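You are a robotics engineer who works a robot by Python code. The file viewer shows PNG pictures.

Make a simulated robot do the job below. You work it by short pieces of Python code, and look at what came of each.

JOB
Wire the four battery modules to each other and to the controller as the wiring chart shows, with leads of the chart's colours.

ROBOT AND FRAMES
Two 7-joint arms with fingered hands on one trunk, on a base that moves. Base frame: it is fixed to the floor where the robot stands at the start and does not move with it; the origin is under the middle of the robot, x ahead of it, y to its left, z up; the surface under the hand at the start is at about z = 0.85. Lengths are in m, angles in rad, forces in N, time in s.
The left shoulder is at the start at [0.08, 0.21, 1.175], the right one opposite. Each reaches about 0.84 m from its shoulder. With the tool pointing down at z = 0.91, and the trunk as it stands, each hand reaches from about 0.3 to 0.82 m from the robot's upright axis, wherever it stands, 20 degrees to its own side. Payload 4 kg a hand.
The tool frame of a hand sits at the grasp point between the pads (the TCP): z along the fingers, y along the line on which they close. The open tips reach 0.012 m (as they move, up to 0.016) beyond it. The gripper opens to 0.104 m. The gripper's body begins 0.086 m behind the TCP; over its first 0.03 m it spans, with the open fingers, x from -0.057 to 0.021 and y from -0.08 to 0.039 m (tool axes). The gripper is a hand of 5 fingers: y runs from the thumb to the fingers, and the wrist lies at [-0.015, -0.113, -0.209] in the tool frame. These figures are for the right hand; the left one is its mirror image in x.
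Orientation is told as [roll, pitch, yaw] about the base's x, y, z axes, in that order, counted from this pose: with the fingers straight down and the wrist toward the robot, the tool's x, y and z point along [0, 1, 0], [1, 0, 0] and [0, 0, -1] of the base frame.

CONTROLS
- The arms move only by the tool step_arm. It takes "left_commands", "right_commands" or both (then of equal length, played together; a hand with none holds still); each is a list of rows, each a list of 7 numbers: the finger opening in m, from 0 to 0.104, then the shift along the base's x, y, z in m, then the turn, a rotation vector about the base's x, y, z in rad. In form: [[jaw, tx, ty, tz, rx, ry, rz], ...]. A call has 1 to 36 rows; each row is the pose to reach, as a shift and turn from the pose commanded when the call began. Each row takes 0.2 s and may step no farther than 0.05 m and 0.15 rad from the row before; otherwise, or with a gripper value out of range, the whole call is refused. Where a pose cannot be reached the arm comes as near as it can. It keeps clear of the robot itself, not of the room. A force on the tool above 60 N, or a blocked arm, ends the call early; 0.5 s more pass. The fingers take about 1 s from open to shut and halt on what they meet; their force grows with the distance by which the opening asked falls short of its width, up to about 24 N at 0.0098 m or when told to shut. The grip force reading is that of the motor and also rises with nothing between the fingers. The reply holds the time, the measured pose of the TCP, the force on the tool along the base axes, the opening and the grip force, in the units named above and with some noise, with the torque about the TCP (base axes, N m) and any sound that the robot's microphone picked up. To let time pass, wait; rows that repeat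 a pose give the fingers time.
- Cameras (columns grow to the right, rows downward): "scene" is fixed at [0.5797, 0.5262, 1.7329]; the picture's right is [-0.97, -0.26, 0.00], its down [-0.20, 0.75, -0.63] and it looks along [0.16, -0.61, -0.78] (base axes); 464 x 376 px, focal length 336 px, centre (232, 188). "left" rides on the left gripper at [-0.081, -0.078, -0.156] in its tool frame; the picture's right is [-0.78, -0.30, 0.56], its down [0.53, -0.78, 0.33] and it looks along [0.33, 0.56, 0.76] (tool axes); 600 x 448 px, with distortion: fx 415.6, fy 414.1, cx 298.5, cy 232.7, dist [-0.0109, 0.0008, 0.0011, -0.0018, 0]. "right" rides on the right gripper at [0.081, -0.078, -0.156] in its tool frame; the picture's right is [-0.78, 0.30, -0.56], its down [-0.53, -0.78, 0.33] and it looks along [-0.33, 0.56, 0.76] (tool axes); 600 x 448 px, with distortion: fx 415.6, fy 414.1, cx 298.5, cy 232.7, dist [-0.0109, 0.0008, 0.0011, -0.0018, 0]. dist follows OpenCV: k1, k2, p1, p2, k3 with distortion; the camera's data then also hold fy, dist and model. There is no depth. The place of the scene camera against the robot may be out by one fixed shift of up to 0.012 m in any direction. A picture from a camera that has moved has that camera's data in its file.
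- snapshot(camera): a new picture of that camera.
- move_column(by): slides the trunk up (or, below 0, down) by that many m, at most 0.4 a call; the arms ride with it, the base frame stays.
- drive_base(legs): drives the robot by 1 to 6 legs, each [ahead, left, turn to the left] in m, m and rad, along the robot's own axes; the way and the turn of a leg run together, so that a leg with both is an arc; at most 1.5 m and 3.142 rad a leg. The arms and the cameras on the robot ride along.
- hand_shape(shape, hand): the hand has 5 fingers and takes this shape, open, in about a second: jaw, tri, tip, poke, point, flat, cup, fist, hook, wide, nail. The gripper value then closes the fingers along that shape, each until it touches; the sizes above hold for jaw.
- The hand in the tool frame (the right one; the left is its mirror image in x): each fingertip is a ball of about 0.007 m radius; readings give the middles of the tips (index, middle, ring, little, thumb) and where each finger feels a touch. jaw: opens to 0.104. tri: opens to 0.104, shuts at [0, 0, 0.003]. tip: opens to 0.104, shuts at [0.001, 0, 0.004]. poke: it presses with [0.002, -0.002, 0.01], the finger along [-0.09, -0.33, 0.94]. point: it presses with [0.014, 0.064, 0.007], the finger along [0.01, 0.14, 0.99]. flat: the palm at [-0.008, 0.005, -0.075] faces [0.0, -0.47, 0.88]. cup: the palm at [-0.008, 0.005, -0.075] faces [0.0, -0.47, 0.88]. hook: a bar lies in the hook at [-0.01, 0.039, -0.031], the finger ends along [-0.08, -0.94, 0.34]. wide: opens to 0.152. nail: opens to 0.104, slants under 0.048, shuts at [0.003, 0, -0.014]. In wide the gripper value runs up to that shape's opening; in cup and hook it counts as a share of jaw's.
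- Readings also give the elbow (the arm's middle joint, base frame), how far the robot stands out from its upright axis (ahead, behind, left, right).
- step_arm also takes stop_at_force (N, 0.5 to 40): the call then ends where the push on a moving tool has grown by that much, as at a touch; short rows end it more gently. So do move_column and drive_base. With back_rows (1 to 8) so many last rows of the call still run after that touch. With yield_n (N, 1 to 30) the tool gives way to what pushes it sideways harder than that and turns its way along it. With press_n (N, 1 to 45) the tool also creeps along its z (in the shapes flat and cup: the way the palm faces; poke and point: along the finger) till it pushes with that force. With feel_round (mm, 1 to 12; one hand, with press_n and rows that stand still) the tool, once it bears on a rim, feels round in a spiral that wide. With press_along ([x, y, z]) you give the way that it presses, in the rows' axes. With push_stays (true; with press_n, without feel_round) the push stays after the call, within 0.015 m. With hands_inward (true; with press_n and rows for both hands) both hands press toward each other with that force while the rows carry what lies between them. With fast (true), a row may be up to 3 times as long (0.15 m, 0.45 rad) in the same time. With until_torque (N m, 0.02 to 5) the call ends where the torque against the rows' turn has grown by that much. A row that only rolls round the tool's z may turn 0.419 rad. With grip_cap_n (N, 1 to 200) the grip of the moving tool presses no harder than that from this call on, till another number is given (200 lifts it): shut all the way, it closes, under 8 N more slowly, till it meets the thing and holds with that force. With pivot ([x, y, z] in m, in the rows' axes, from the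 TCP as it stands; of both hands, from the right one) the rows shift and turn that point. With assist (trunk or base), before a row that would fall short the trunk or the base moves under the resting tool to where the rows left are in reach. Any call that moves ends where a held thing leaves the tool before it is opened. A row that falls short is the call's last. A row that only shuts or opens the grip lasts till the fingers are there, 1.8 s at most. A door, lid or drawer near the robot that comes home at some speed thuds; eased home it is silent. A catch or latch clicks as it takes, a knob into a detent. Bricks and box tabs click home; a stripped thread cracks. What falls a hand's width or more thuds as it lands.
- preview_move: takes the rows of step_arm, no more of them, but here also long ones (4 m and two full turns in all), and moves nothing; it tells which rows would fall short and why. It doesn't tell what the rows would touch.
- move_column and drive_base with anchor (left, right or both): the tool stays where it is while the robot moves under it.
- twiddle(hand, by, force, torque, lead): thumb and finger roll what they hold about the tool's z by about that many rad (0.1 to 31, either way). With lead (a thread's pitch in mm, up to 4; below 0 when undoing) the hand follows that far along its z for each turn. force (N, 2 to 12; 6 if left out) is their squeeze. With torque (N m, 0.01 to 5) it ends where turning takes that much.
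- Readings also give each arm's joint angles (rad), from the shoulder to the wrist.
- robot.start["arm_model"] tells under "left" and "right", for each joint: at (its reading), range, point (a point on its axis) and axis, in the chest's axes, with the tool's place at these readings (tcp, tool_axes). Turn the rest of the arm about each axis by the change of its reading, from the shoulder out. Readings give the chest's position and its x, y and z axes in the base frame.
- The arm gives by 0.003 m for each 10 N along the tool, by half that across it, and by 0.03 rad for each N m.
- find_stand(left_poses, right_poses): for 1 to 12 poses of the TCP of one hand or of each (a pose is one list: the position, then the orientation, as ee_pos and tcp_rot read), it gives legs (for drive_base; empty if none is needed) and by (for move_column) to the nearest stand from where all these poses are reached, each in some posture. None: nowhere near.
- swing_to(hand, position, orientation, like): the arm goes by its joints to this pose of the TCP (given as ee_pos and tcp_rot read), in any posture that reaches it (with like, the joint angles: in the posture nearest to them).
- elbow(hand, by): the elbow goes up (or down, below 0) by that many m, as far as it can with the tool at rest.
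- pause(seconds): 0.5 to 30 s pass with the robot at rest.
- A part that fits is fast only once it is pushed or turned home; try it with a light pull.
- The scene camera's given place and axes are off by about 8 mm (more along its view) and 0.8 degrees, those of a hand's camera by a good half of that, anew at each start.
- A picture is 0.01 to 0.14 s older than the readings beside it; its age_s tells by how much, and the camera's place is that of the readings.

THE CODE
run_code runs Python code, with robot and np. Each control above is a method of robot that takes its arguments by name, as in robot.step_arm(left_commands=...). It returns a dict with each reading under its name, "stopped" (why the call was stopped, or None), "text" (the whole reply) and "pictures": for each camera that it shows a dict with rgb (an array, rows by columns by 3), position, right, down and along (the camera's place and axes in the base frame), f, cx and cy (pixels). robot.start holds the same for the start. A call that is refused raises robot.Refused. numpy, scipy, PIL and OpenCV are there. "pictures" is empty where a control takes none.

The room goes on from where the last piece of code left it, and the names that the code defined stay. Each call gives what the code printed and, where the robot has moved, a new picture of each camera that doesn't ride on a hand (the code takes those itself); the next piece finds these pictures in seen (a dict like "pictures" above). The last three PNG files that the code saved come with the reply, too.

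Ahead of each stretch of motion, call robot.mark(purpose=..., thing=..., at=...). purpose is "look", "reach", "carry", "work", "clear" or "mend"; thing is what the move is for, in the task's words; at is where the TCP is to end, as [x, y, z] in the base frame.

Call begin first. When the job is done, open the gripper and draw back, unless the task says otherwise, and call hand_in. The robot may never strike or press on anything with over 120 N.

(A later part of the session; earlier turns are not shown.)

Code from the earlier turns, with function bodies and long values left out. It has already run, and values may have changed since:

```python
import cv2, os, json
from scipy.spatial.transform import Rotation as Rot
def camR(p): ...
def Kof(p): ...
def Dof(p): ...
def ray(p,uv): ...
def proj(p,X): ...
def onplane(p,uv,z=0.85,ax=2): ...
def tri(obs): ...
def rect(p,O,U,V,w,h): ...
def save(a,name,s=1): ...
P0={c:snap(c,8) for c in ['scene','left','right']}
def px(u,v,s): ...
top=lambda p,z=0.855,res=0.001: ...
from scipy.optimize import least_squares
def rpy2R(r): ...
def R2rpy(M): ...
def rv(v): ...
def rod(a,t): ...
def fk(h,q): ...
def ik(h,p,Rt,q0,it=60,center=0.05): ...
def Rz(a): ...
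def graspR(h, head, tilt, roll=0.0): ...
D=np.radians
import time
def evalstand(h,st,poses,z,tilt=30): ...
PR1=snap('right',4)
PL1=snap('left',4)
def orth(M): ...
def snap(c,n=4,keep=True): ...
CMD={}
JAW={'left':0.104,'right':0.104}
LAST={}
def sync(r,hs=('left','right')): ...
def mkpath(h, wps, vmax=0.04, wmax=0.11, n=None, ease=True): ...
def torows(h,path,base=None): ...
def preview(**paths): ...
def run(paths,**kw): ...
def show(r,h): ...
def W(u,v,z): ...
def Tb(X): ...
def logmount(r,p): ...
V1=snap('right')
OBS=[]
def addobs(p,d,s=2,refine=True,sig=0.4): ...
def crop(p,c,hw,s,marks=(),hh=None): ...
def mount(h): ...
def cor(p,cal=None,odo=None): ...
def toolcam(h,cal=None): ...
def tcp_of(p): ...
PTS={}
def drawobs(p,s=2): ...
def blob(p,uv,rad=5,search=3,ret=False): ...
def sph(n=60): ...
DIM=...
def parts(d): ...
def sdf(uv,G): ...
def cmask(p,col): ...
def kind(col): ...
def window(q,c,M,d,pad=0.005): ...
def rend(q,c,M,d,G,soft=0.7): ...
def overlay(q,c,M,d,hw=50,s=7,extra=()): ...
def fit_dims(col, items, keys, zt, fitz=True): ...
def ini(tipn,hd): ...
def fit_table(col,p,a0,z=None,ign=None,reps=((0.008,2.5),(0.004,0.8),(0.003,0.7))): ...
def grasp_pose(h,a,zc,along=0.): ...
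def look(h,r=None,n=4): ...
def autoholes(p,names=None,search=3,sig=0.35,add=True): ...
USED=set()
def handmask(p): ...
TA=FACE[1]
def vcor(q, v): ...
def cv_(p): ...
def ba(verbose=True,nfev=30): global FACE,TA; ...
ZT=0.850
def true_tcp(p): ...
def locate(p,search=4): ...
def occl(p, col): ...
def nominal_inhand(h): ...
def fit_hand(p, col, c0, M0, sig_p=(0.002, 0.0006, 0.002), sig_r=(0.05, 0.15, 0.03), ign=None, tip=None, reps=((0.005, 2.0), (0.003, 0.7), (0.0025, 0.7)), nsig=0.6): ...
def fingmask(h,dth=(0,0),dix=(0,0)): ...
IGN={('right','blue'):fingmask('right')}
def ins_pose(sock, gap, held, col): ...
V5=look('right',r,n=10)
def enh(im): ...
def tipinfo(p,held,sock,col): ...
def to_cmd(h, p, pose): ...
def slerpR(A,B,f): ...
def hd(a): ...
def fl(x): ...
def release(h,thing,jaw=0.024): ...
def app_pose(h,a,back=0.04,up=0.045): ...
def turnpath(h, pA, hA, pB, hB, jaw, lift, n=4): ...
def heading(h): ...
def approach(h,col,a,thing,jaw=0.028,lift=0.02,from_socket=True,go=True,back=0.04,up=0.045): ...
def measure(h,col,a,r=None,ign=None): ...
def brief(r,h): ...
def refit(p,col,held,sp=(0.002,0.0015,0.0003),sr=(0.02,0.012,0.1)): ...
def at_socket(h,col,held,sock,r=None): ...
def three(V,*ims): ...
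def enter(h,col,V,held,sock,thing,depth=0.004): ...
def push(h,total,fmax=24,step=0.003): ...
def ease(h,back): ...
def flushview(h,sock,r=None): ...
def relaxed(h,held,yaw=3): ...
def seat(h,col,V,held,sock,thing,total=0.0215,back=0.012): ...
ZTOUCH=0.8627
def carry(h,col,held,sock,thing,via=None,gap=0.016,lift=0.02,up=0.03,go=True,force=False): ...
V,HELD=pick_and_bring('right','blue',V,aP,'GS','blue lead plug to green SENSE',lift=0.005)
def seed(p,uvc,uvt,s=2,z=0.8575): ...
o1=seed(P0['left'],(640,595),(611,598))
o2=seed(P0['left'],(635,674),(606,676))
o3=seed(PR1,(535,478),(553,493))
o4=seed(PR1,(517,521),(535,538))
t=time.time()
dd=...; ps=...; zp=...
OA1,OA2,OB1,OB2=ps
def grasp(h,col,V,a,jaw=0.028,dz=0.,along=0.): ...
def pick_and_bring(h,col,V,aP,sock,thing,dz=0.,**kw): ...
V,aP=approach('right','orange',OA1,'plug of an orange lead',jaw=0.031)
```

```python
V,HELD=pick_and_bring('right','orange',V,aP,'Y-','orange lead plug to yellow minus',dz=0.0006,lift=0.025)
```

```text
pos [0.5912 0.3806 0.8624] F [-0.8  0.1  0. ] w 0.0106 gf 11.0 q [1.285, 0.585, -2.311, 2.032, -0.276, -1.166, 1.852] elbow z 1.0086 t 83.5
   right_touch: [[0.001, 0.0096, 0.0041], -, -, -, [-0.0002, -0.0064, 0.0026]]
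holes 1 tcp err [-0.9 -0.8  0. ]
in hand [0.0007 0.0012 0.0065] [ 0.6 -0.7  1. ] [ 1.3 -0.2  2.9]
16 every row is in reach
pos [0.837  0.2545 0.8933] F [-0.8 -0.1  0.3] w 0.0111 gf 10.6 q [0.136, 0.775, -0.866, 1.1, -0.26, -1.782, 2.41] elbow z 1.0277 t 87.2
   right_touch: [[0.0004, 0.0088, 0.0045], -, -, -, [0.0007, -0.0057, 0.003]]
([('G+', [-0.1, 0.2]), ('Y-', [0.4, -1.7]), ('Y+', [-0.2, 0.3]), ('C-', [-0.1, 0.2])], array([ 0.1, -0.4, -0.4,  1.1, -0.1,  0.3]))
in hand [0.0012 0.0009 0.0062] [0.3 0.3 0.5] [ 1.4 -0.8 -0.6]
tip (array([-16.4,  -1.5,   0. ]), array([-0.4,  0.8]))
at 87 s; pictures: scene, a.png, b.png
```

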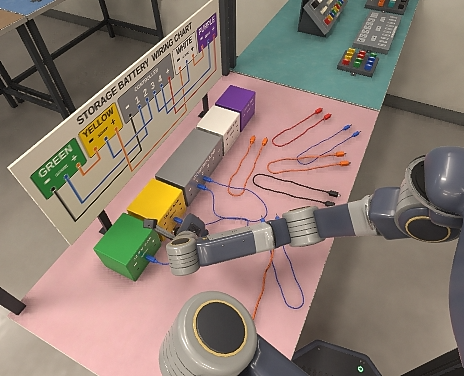

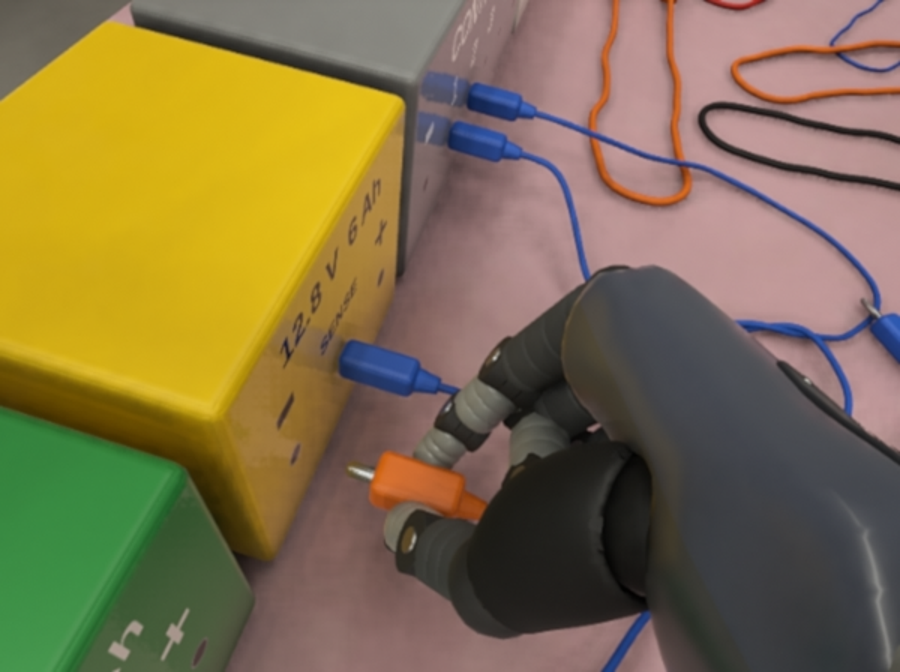

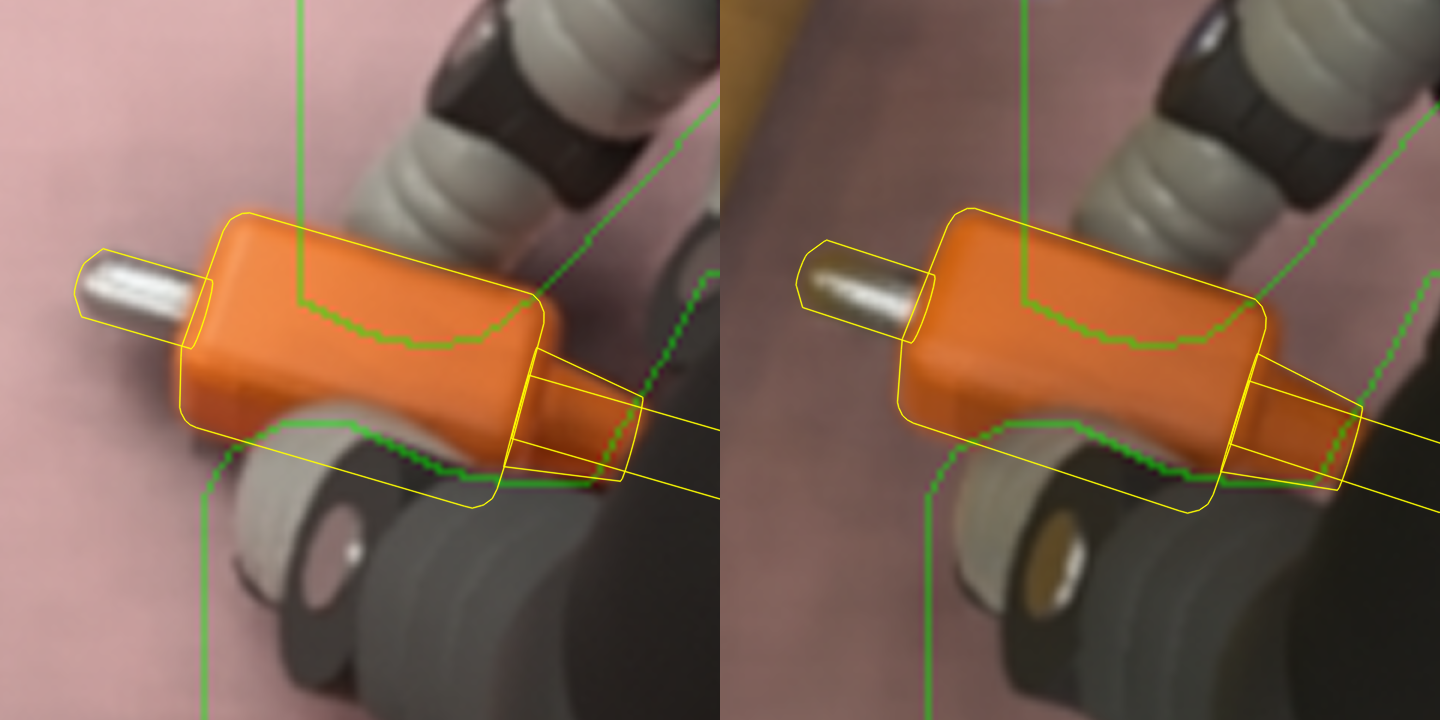

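```python
def rend(q,c,M,d,G,soft=0.7,grow=0.):
    s=np.min([sdf(proj(q,c+pt@M.T),G) for pt in parts(d)[:3]],0)-grow; return 1/(1+np.exp(np.clip(s/soft*1.7,-30,30)))
def fit_hand(p,col,c0,M0,sig_p=(0.002,0.0006,0.002),sig_r=(0.05,0.15,0.03),ign=None,tip=None,reps=((0.005,2.0),(0.003,0.7),(0.0025,0.7)),nsig=0.8):
    h=p['cam']; d=DIM[kind(col)]; q=toolcam(h); q['rgb']=p['rgb']; cm=cmask(p,col); x=np.zeros(7); sg=np.r_[sig_p,sig_r,1.0]
    ig=occl(p,col) if ign is None else ign
    pose=lambda y:(c0+M0@y[:3],M0@rv(y[3:6]))
    for pad,soft in reps:
        w=window(q,*pose(x),d,pad)&~ig; yy,xx=np.nonzero(w); G=np.c_[xx,yy].astype(float); m=cm[w]
        def res(y):
            c,M=pose(y); o=[(rend(q,c,M,d,G,soft,y[6])-m)/nsig,y/sg]
            if tip is not None: o.append((proj(q,c+M[:,0]*(d['L']/2+d['Lp']))-tip)/0.6)
            return np.concatenate(o)
        s=least_squares(res,x,x_scale=sg,max_nfev=25); x=s.x
    c,M=pose(x); q2=dict(q); im=p['rgb'].copy(); edge=cv2.morphologyEx(ig.astype(np.uint8),cv2.MORPH_GRADIENT,np.array([[0,1],[1,1]],np.uint8))>0
    im[edge]=(im[edge]*0.6+np.array([0,100,0])).astype(np.uint8); q2['rgb']=im
    print('  grow',round(x[6],2),end=' ')
    return c,M,x[:6],q2
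def at_socket(h,col,held,sock,r=None):
    V=look(h,r,6); was=sock in USED; USED.add(sock); print(locate(V))
    if not was: USED.discard(sock)
    held,q=refit(V,col,held); print('tip',tipinfo(V,held,sock,col))
    return V,held,overlay(q,*held,DIM[kind(col)],60,6,extra=[proj(cv_(V),PTS[sock])])
IGN['right','pow']=fingmask('right',dth=(0,-3),dix=(0,-40))
N=nominal_inhand('right'); print(N.T@HELD[0], np.degrees(Rot.from_matrix(N.T@HELD[1]).as_rotvec()))
c=N.T@HELD[0]; c[2]=0.857-0.8631
V,HELD,im=at_socket('right','orange',(N@c,N),'Y-')
print(N.T@HELD[0], np.degrees(Rot.from_matrix(N.T@HELD[1]).as_rotvec()))
E,H2,im1,F,ti,slip=enter('right','orange',V,HELD,'Y-','push orange plug into yellow minus')
save(np.hstack([im,im1]),'b.png')
```

```text
[ 0.0042 -0.0009 -0.0048] [ 2.4431 -0.9163  1.1103]
([('G+', [0.0, -0.0]), ('Y+', [-0.1, 0.1]), ('C-', [-0.0, 0.1])], array([ 0.3, -0.1, -0.8,  0.3,  0. ,  0.2]))
  grow 1.39 in hand [0.0002 0.0011 0.0071] [-0.5 -0.2  0.1] [-0.4  0.  -0.4]
tip (array([-16.8,  -2.1,  -1.8]), array([-1.9, -0.1]))
[ 0.0037 -0.0011 -0.006 ] [-0.3998  0.0149 -0.3764]
pos [0.8559 0.2551 0.896 ] F [-2.8 -0.1  0.1] w 0.011 gf 20.5 q [0.131, 0.812, -0.841, 1.044, -0.23, -1.717, 2.381] elbow z 1.0331 t 89.2
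   right_touch: [[-0.0001, 0.0089, 0.004], -, -, -, [-0.0005, -0.0063, 0.0025]]
  grow 1.44 in hand [-0.0001  0.0012  0.0068] [-0.4 -0.1  0. ] [-0.4  0.3  1.5]
tip (array([3.7, 0.1, 0.6]), array([ 1.3, -0.4]))
at 89 s; pictures: scene, b.png
```

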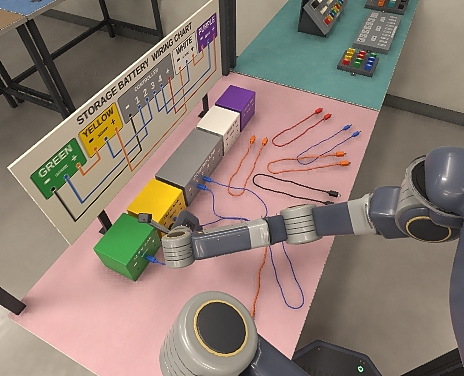

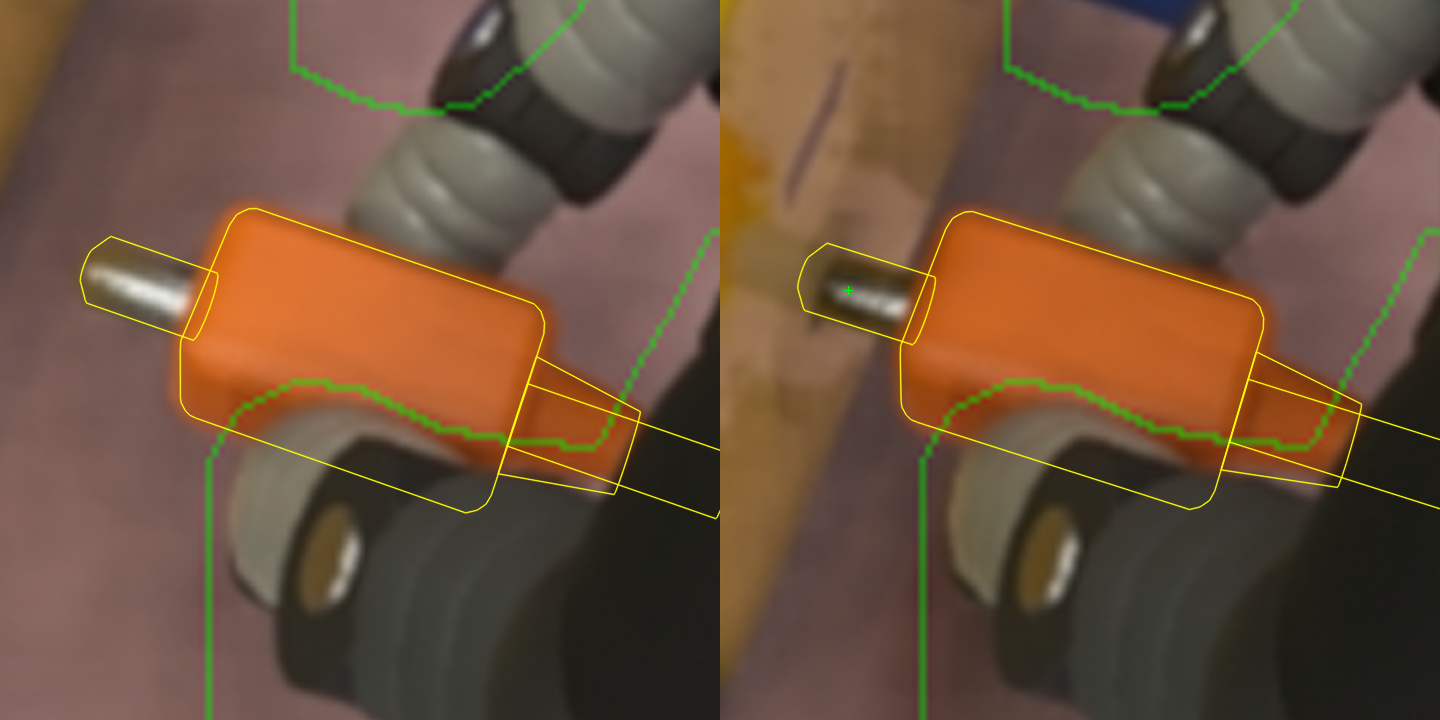

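```python
r=push('right',0.0165)
if 'snap' in r['text'] or 'click' in r['text']: r=ease('right',0.012); USED.add('Y-')
save(flushview('right','Y-',r),'b.png')
```

```text
pos [0.868  0.2534 0.8979] F [-18.1  -3.7   3.6] w 0.0103 gf 24.0 q [0.103, 0.852, -0.82, 0.96, -0.215, -1.686, 2.379] elbow z 1.0411 t 90.9
   right_touch: [[0.0, 0.0093, 0.0036], -, -, -, [-0.0072, -0.0033, 0.0012]]
at 91 s; pictures: scene, b.png
```

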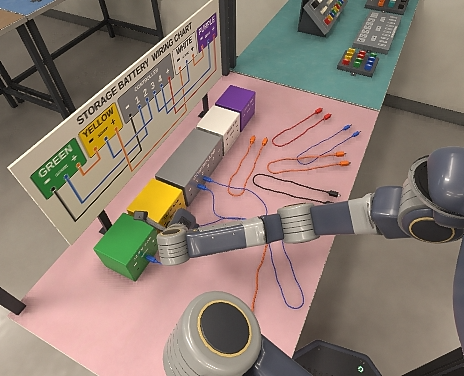

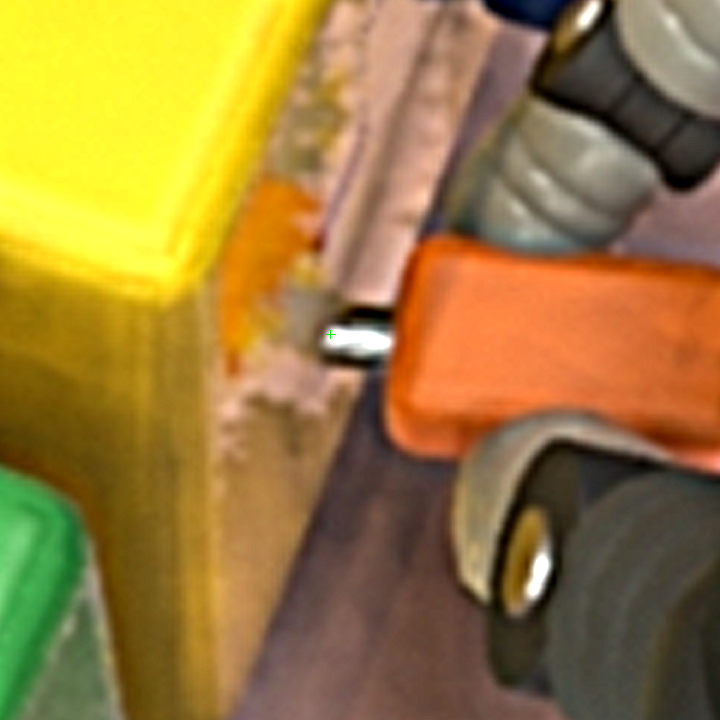

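```python
def swing(h,sock,ang,fwd=0.,n=4,fmax=12):
    p0,Ra=CMD[h]; pt=np.array(LAST[h+'_ee_pos']); m=PTS[sock]
    path=[(p0+(Rz(ang*f)-np.eye(3))@(pt-m)+W(fwd*f,0,0),Rz(ang*f)@Ra,0) for f in np.arange(1,n+1)/n]
    r=run({h:path},stop_at_force=fmax); brief(r,h); return r
r=swing('right','Y-',D(-11),n=5)
save(flushview('right','Y-',r),'b.png')
```

```text
pos [0.8682 0.2546 0.8985] F [-12.8  -5.2   3.2] w 0.0098 gf 24.0 q [-0.017, 0.942, -0.749, 0.754, -0.199, -1.752, 2.532] elbow z 1.0637 t 92.3
   right_touch: [[-0.0004, 0.0092, 0.0045], -, -, -, [-0.0079, -0.0022, 0.0013]]
at 92 s; pictures: scene, b.png
```

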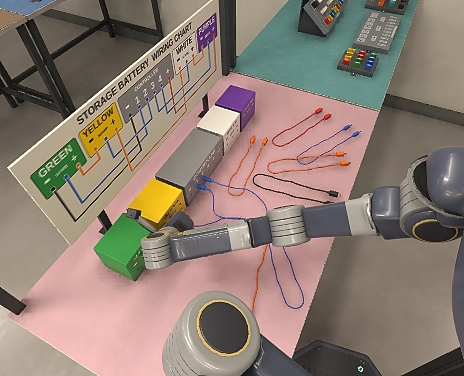

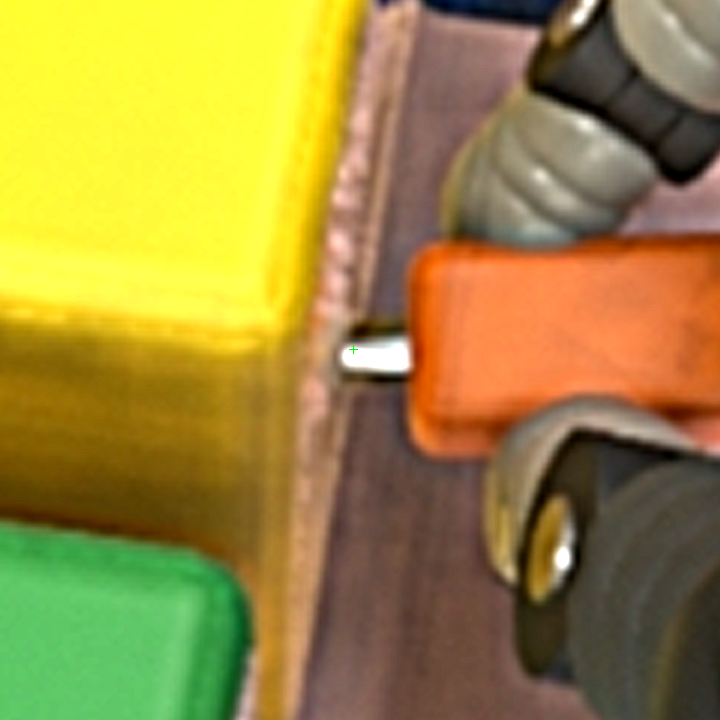

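```python
E=look('right',None,8); print(LAST['right_fingertips'],LAST['right_torque'])
q=cv_(E); m=PTS['Y-']
marks=[proj(q,m-W(s,0,0)) for s in (0,0.01,0.02,0.03,0.04)]
save(np.vstack([crop(E,(285,328),75,8,marks=marks,hh=45),enh(crop(E,(285,328),75,8,hh=45))]),'a.png'); save(E['rgb'],'b.png',2)
```

```text
[[0.0013, 0.0126, 0.0041], [-0.0087, -0.0016, -0.0588], [-0.025, -0.0041, -0.0666], [-0.0365, -0.0057, -0.0706], [-0.0095, -0.0071, -0.0005]] [0.01, 0.03, -0.1]
at 92 s; pictures: a.png, b.png
```

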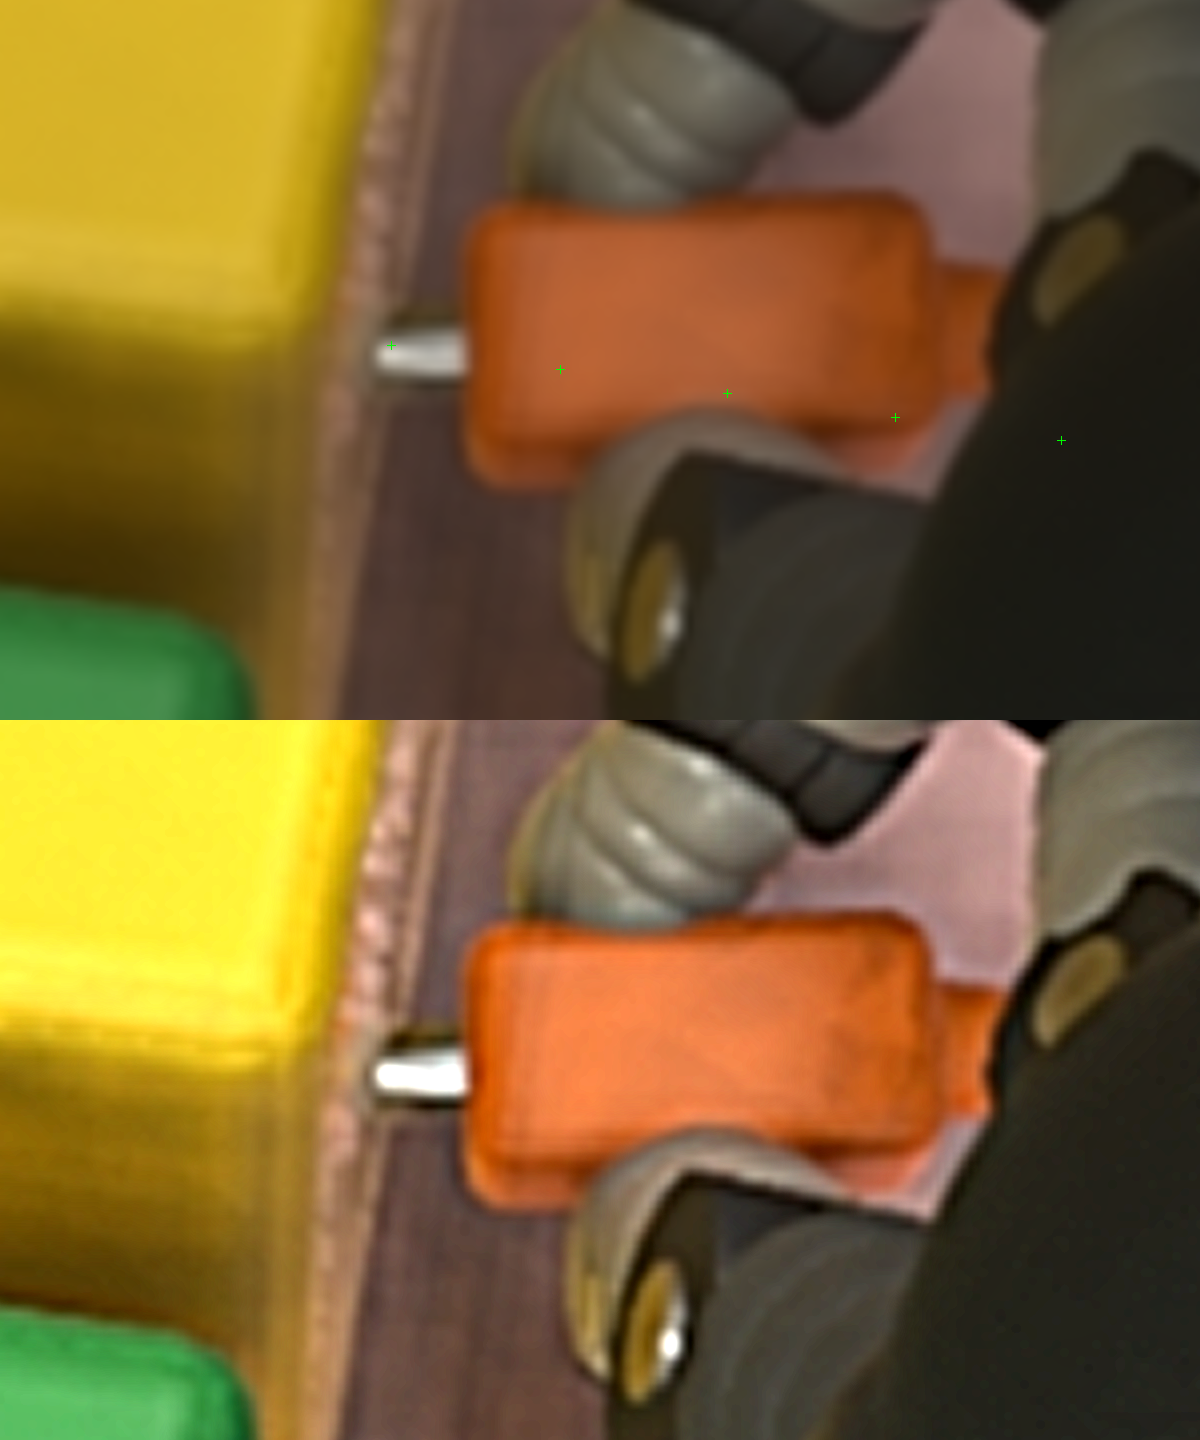

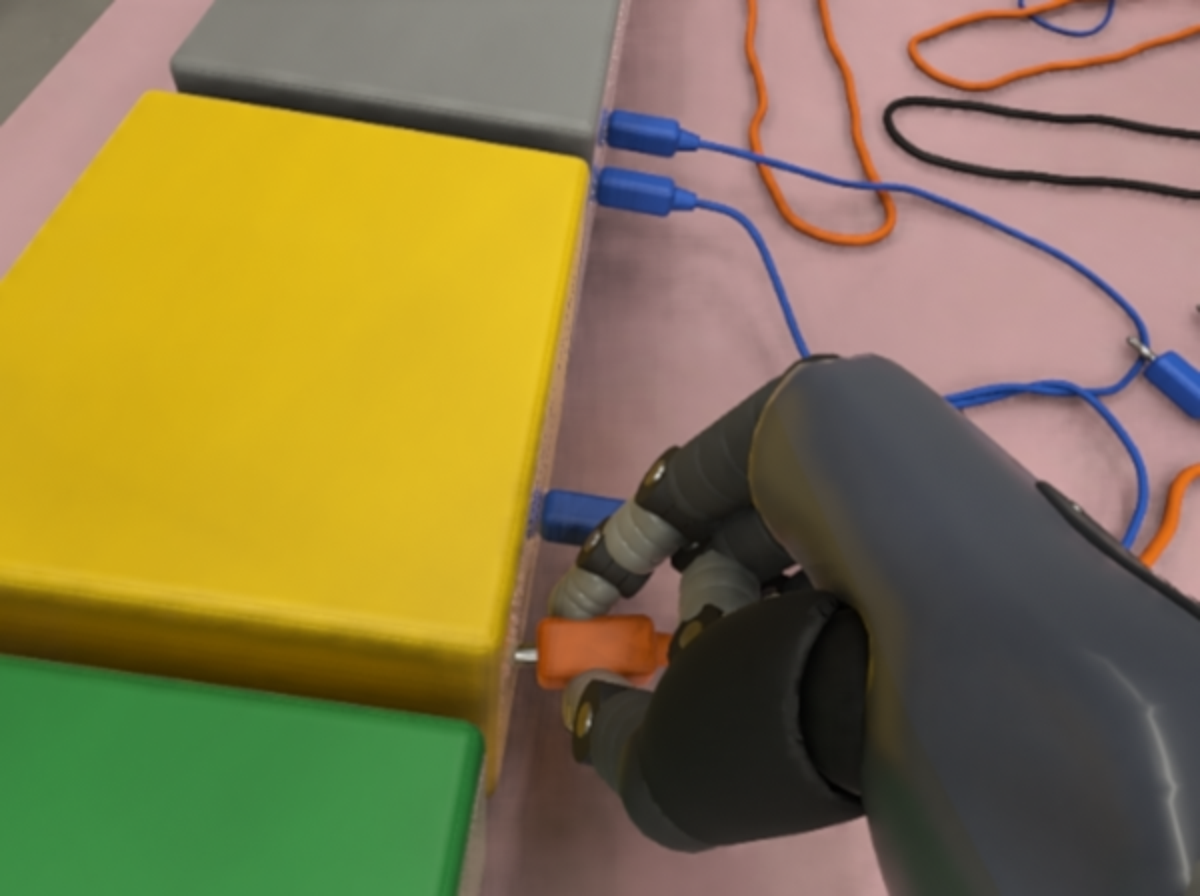

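```python
def nudge(h,du,dv,dz,n=4,fmax=12):
    p0,Ra=CMD[h]; r=run({h:[(p0+W(du,dv,dz)*f,Ra,0) for f in np.arange(1,n+1)/n]},stop_at_force=fmax); brief(r,h); return r
def axview(h,sock):
    E=look(h,None,4); q=cv_(E); m=PTS[sock]
    im=crop(E,(285 if h=='right' else 312,328),75,8,marks=[proj(q,m-W(s,0,0)) for s in (0,0.01,0.02,0.03,0.04)],hh=45)
    print('tips',LAST[h+'_fingertips'][0],LAST[h+'_fingertips'][4],'torque',Tb(LAST[h+'_torque'])); return im
r=nudge('right',0,0.0045,-0.001)
save(axview('right','Y-'),'a.png')
```

```text
pos [0.8666 0.2562 0.897 ] F [-14.3  -7.    5. ] w 0.0109 gf 24.4 q [-0.03, 0.949, -0.745, 0.737, -0.199, -1.751, 2.541] elbow z 1.0617 t 93.6
   right_touch: [[-0.0003, 0.0107, 0.0035], -, -, -, [-0.0071, -0.0022, -0.0007]]
tips [0.0006, 0.0141, 0.0041] [-0.0094, -0.0065, 0.0009] torque [-0.0706 -0.0042 -0.16  ]
at 94 s; pictures: scene, a.png
```

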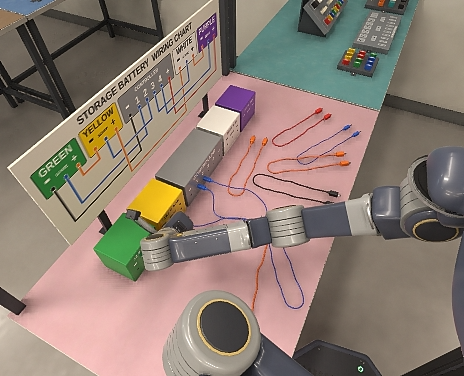

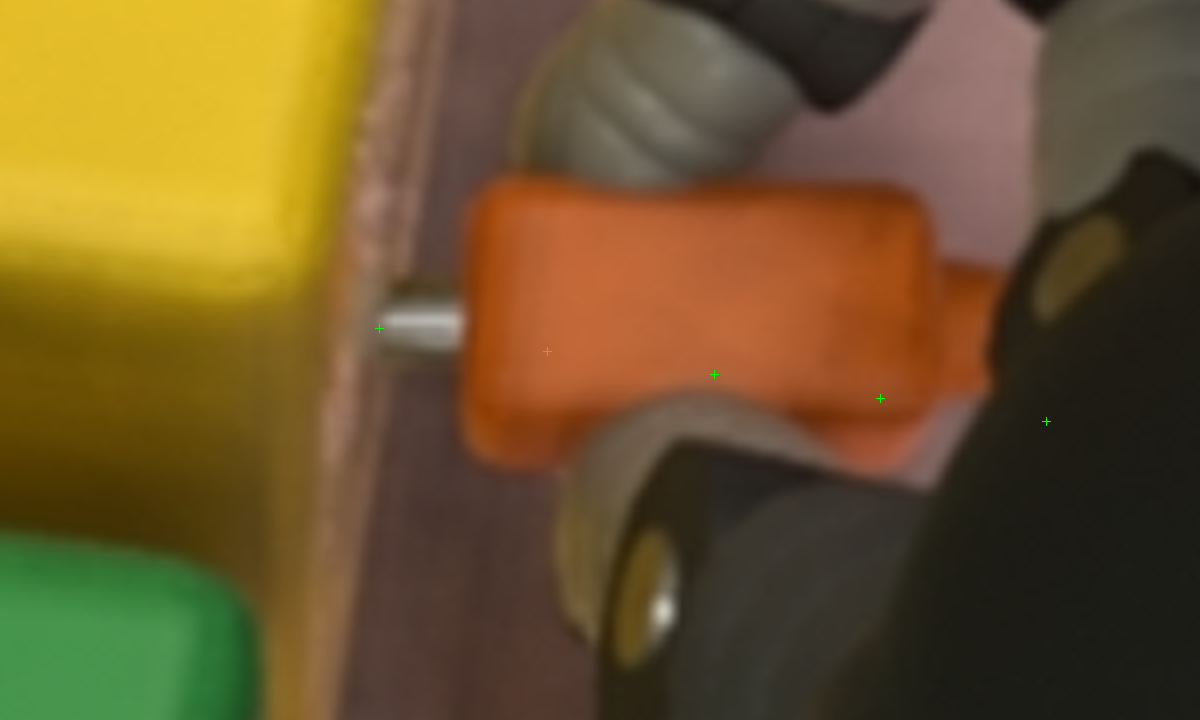

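```python
robot.mark(purpose="mend",thing="straighten the orange plug in yellow minus",at=fl(W(0.858,0.254,0.896)))
print(Tb(CMD['right'][0]))
p0,Ra=CMD['right']
tgt=W(0.8595,0.2555,0.8955)
r=run({'right':[(p0+(tgt-p0)*f,Rz(D(4)*f)@Ra,0) for f in (0.3,0.6,0.85,1,1)]}); brief(r,'right')
save(axview('right','Y-'),'a.png')
```

```text
[0.8754 0.263  0.8954]
pos [0.8576 0.255  0.8959] F [-0.1 -0.   0.7] w 0.0106 gf 10.3 q [0.072, 0.864, -0.82, 0.941, -0.201, -1.765, 2.489] elbow z 1.0451 t 95.1
   right_touch: [[0.0023, 0.0093, 0.0038], -, -, -, [-0.0044, -0.0057, 0.001]]
tips [0.003, 0.0127, 0.0037] [-0.0056, -0.0104, 0.0028] torque [ 0.0236 -0.0156  0.02  ]
at 95 s; pictures: scene, a.png
```

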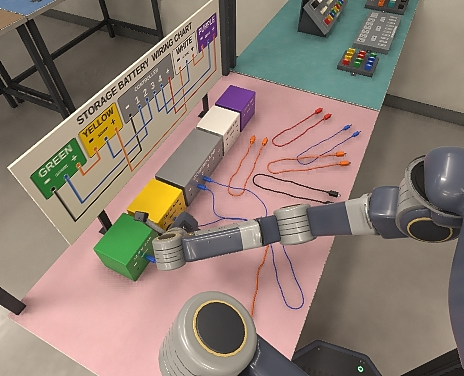

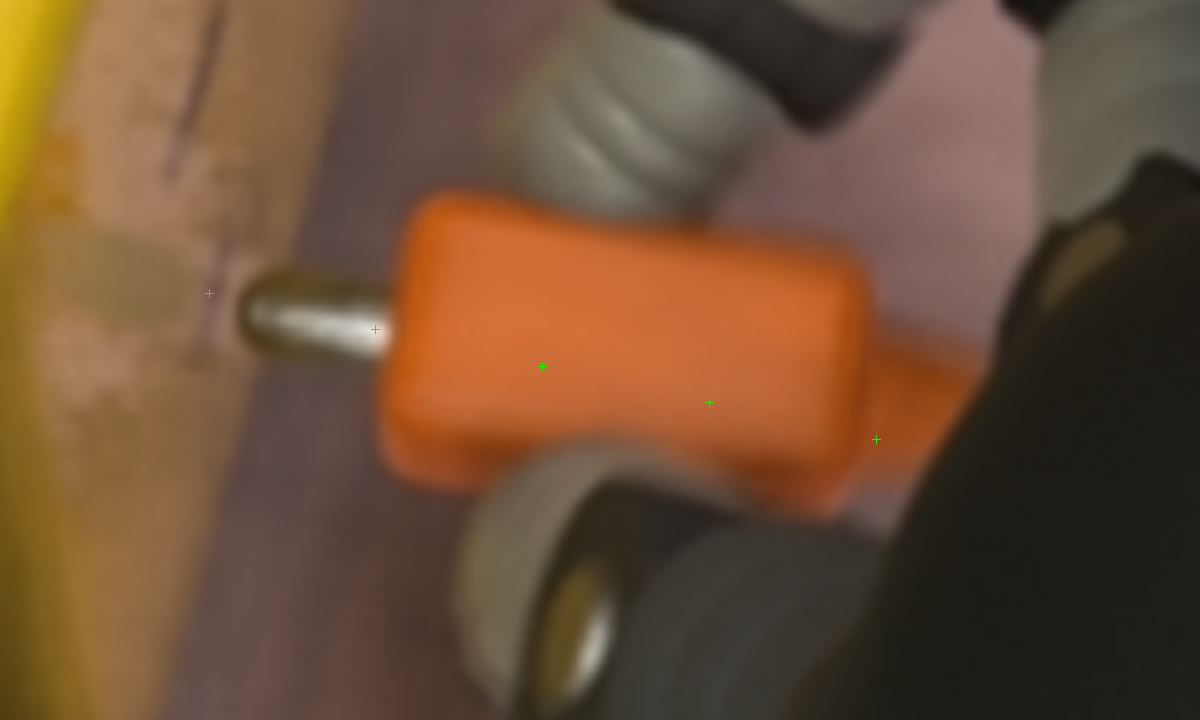

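```python
p0,Ra=CMD['right']
r=run({'right':[(p0+W(s,0,0),Ra,0) for s in (0.0017,0.0033,0.0048)]}); brief(r,'right')
im1=axview('right','Y-')
if Tb(r['right_ft_force'])[0]>-4:
    r=robot.step_arm(right_commands=[[0,0,0,0,0,0,0]]*3,grip_cap_n=2); sync(r,()); brief(r,'right')
    im1=np.vstack([im1,axview('right','Y-')])
save(im1,'a.png')
```

```text
pos [0.8631 0.2546 0.8962] F [-2.5 -0.7  0.8] w 0.0112 gf 19.9 q [0.065, 0.878, -0.813, 0.913, -0.197, -1.751, 2.487] elbow z 1.0476 t 96.9
   right_touch: [[0.0001, 0.009, 0.0037], -, -, -, [-0.006, -0.0048, 0.0019]]
tips [0.001, 0.0115, 0.0036] [-0.0068, -0.0093, 0.0004] torque [ 0.002  -0.0098 -0.01  ]
pos [0.8614 0.2543 0.8955] F [-1.1  0.6 -0.2] w 0.0122 gf 3.0 q [0.063, 0.878, -0.813, 0.911, -0.197, -1.751, 2.487] elbow z 1.0476 t 98.0
   right_touch: [[-0.0002, 0.0084, 0.0038], -, -, -, [-0.0038, -0.0063, 0.0029]]
tips [0.0002, 0.013, 0.0038] [-0.0052, -0.0128, 0.0021] torque [ 0.0156  0.0236 -0.01  ]
at 98 s; pictures: scene, a.png
```

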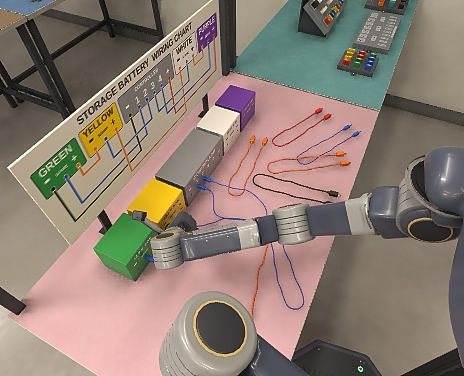

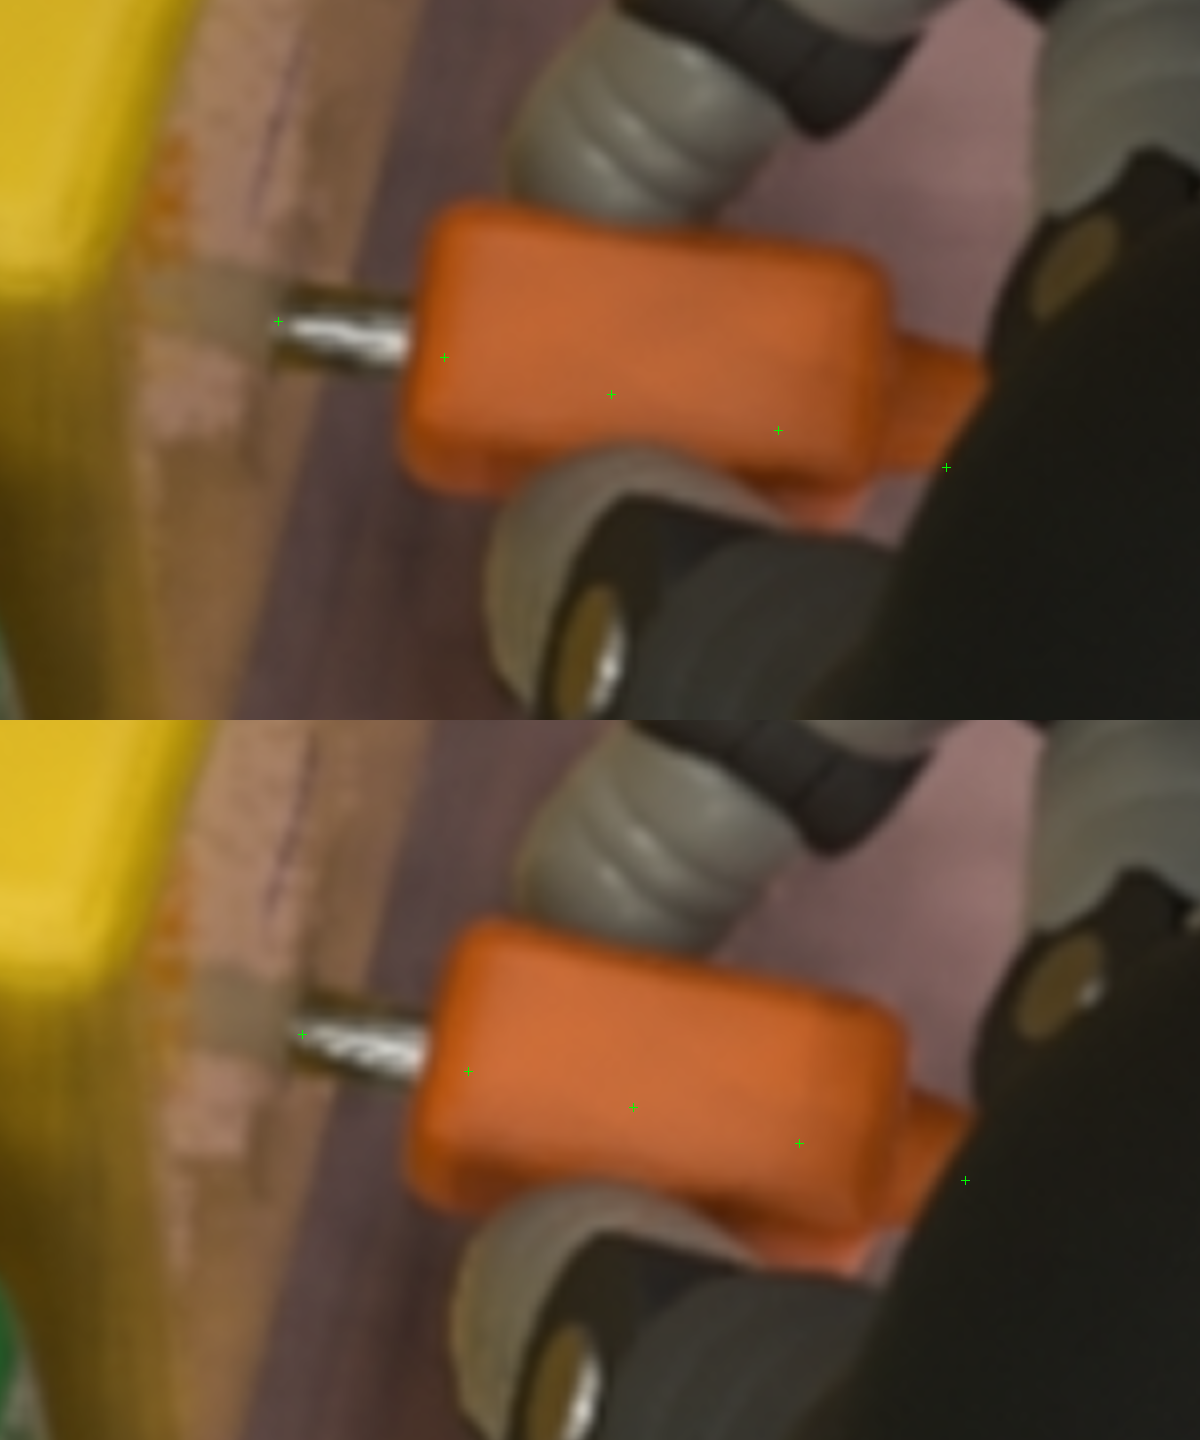

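```python
def lean(h,ang,yaw=0.,du=0.,n=None,pv=None,**kw):
    p0,Ra=CMD[h]; t=LAST[h+'_fingertips']; pv=(np.array(t[0])+np.array(t[4]))/2 if pv is None else pv
    P_=p0+Ra@pv; n=n or int(np.ceil(abs(ang)/0.09)); path=[]
    for f in np.arange(1,n+1)/n:
        Rn=rv(-W(0,1,0)*ang*f)@Rz(yaw*f)@Ra; path.append((P_+W(du*f,0,0)-Rn@pv,Rn,0))
    print(preview(**{h:path}).split('\n')[0])
    r=run({h:path},**kw); brief(r,h); return r
r=lean('right',D(15),yaw=D(2),du=0.0005)
E=look('right',r); print(locate(E))
save(axview('right','Y-'),'a.png'); save(E['rgb'],'b.png',1.5)
```

```text
every row is in reach
pos [0.8618 0.2543 0.8955] F [-0.3 -0.7 -1.2] w 0.0126 gf 2.0 q [0.143, 0.73, -0.908, 1.08, -0.396, -1.642, 2.669] elbow z 1.0197 t 99.0
   right_touch: [[0.0001, 0.0089, 0.0043], -, -, -, [-0.0022, -0.0056, 0.004]]
([('Y-', [-0.6, 0.7]), ('Y+', [0.5, -0.9]), ('C-', [0.1, -0.0])], array([-0.1,  3.9,  4.2, -0.8,  0. , -1.4]))
tips [0.0001, 0.014, 0.004] [-0.0018, -0.012, 0.0025] torque [0.   0.   0.01]
at 99 s; pictures: scene, a.png, b.png
```

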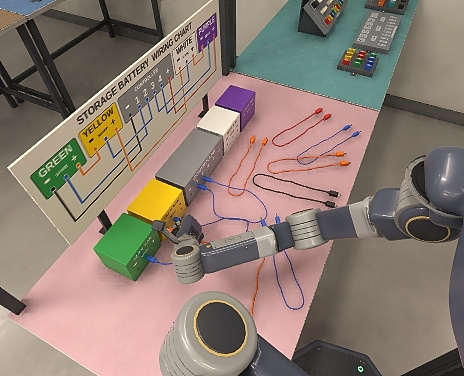

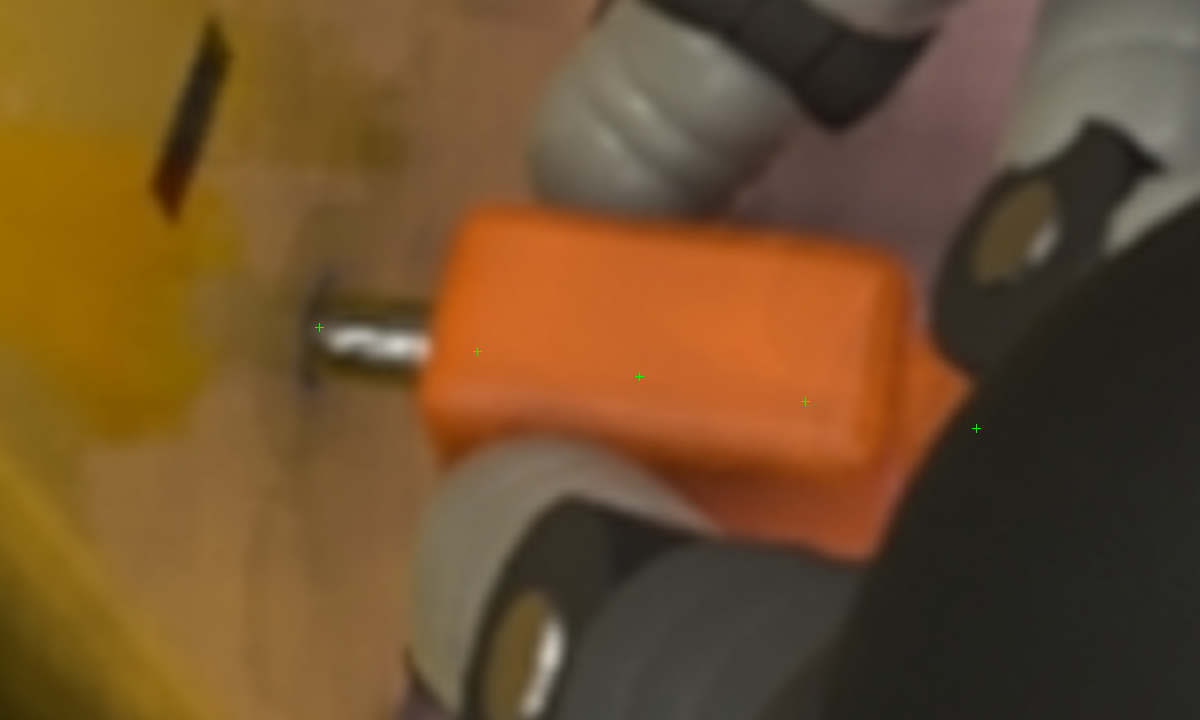

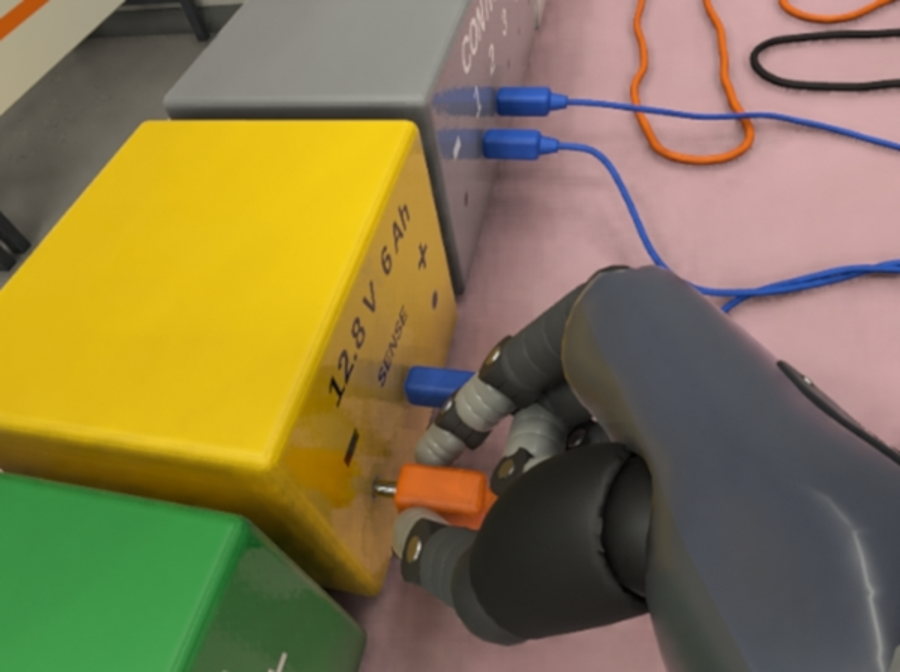

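```python
OBS[:]=[o for o in OBS if o[0] is not E]
r=lean('right',D(15),yaw=D(2),du=0.0005)
im1=axview('right','Y-')
r=robot.step_arm(right_commands=[[0,0,0,0,0,0,0]]*2,grip_cap_n=200); sync(r,()); brief(r,'right')
save(np.vstack([im1,axview('right','Y-')]),'a.png'); E=look('right',r); save(E['rgb'],'b.png',1.5)
print(np.degrees(Rot.from_matrix(CMD['right'][1]@graspR('right',TA,D(60)).T).as_rotvec()),Tb(CMD['right'][0]))
```

```text
every row is in reach
pos [0.8618 0.2536 0.8948] F [-0.9 -0.2 -1. ] w 0.0115 gf 1.5 q [0.206, 0.613, -1.002, 1.121, -0.632, -1.515, 2.902] elbow z 0.9971 t 99.9
   right_touch: [[0.0003, 0.0092, 0.0041], -, -, -, [-0.0011, -0.0061, 0.0026]]
tips [0.0003, 0.0149, 0.0037] [-0.0012, -0.0137, 0.0028] torque [-0.006   0.0294  0.03  ]
pos [0.8616 0.2535 0.8947] F [-1.4 -0.3 -2.5] w 0.0103 gf 16.9 q [0.208, 0.611, -1.002, 1.122, -0.632, -1.515, 2.901] elbow z 0.9976 t 100.7
   right_touch: [[0.0011, 0.0091, 0.0035], -, -, -, [-0.0001, -0.0058, 0.0034]]
tips [0.0019, 0.0126, 0.0046] [-0.0014, -0.0113, 0.0033] torque [-0.008   0.0392  0.01  ]
[ 2.2922 -0.4491 -1.9952] [0.8636 0.2555 0.895 ]
at 102 s; pictures: scene, a.png, b.png
```

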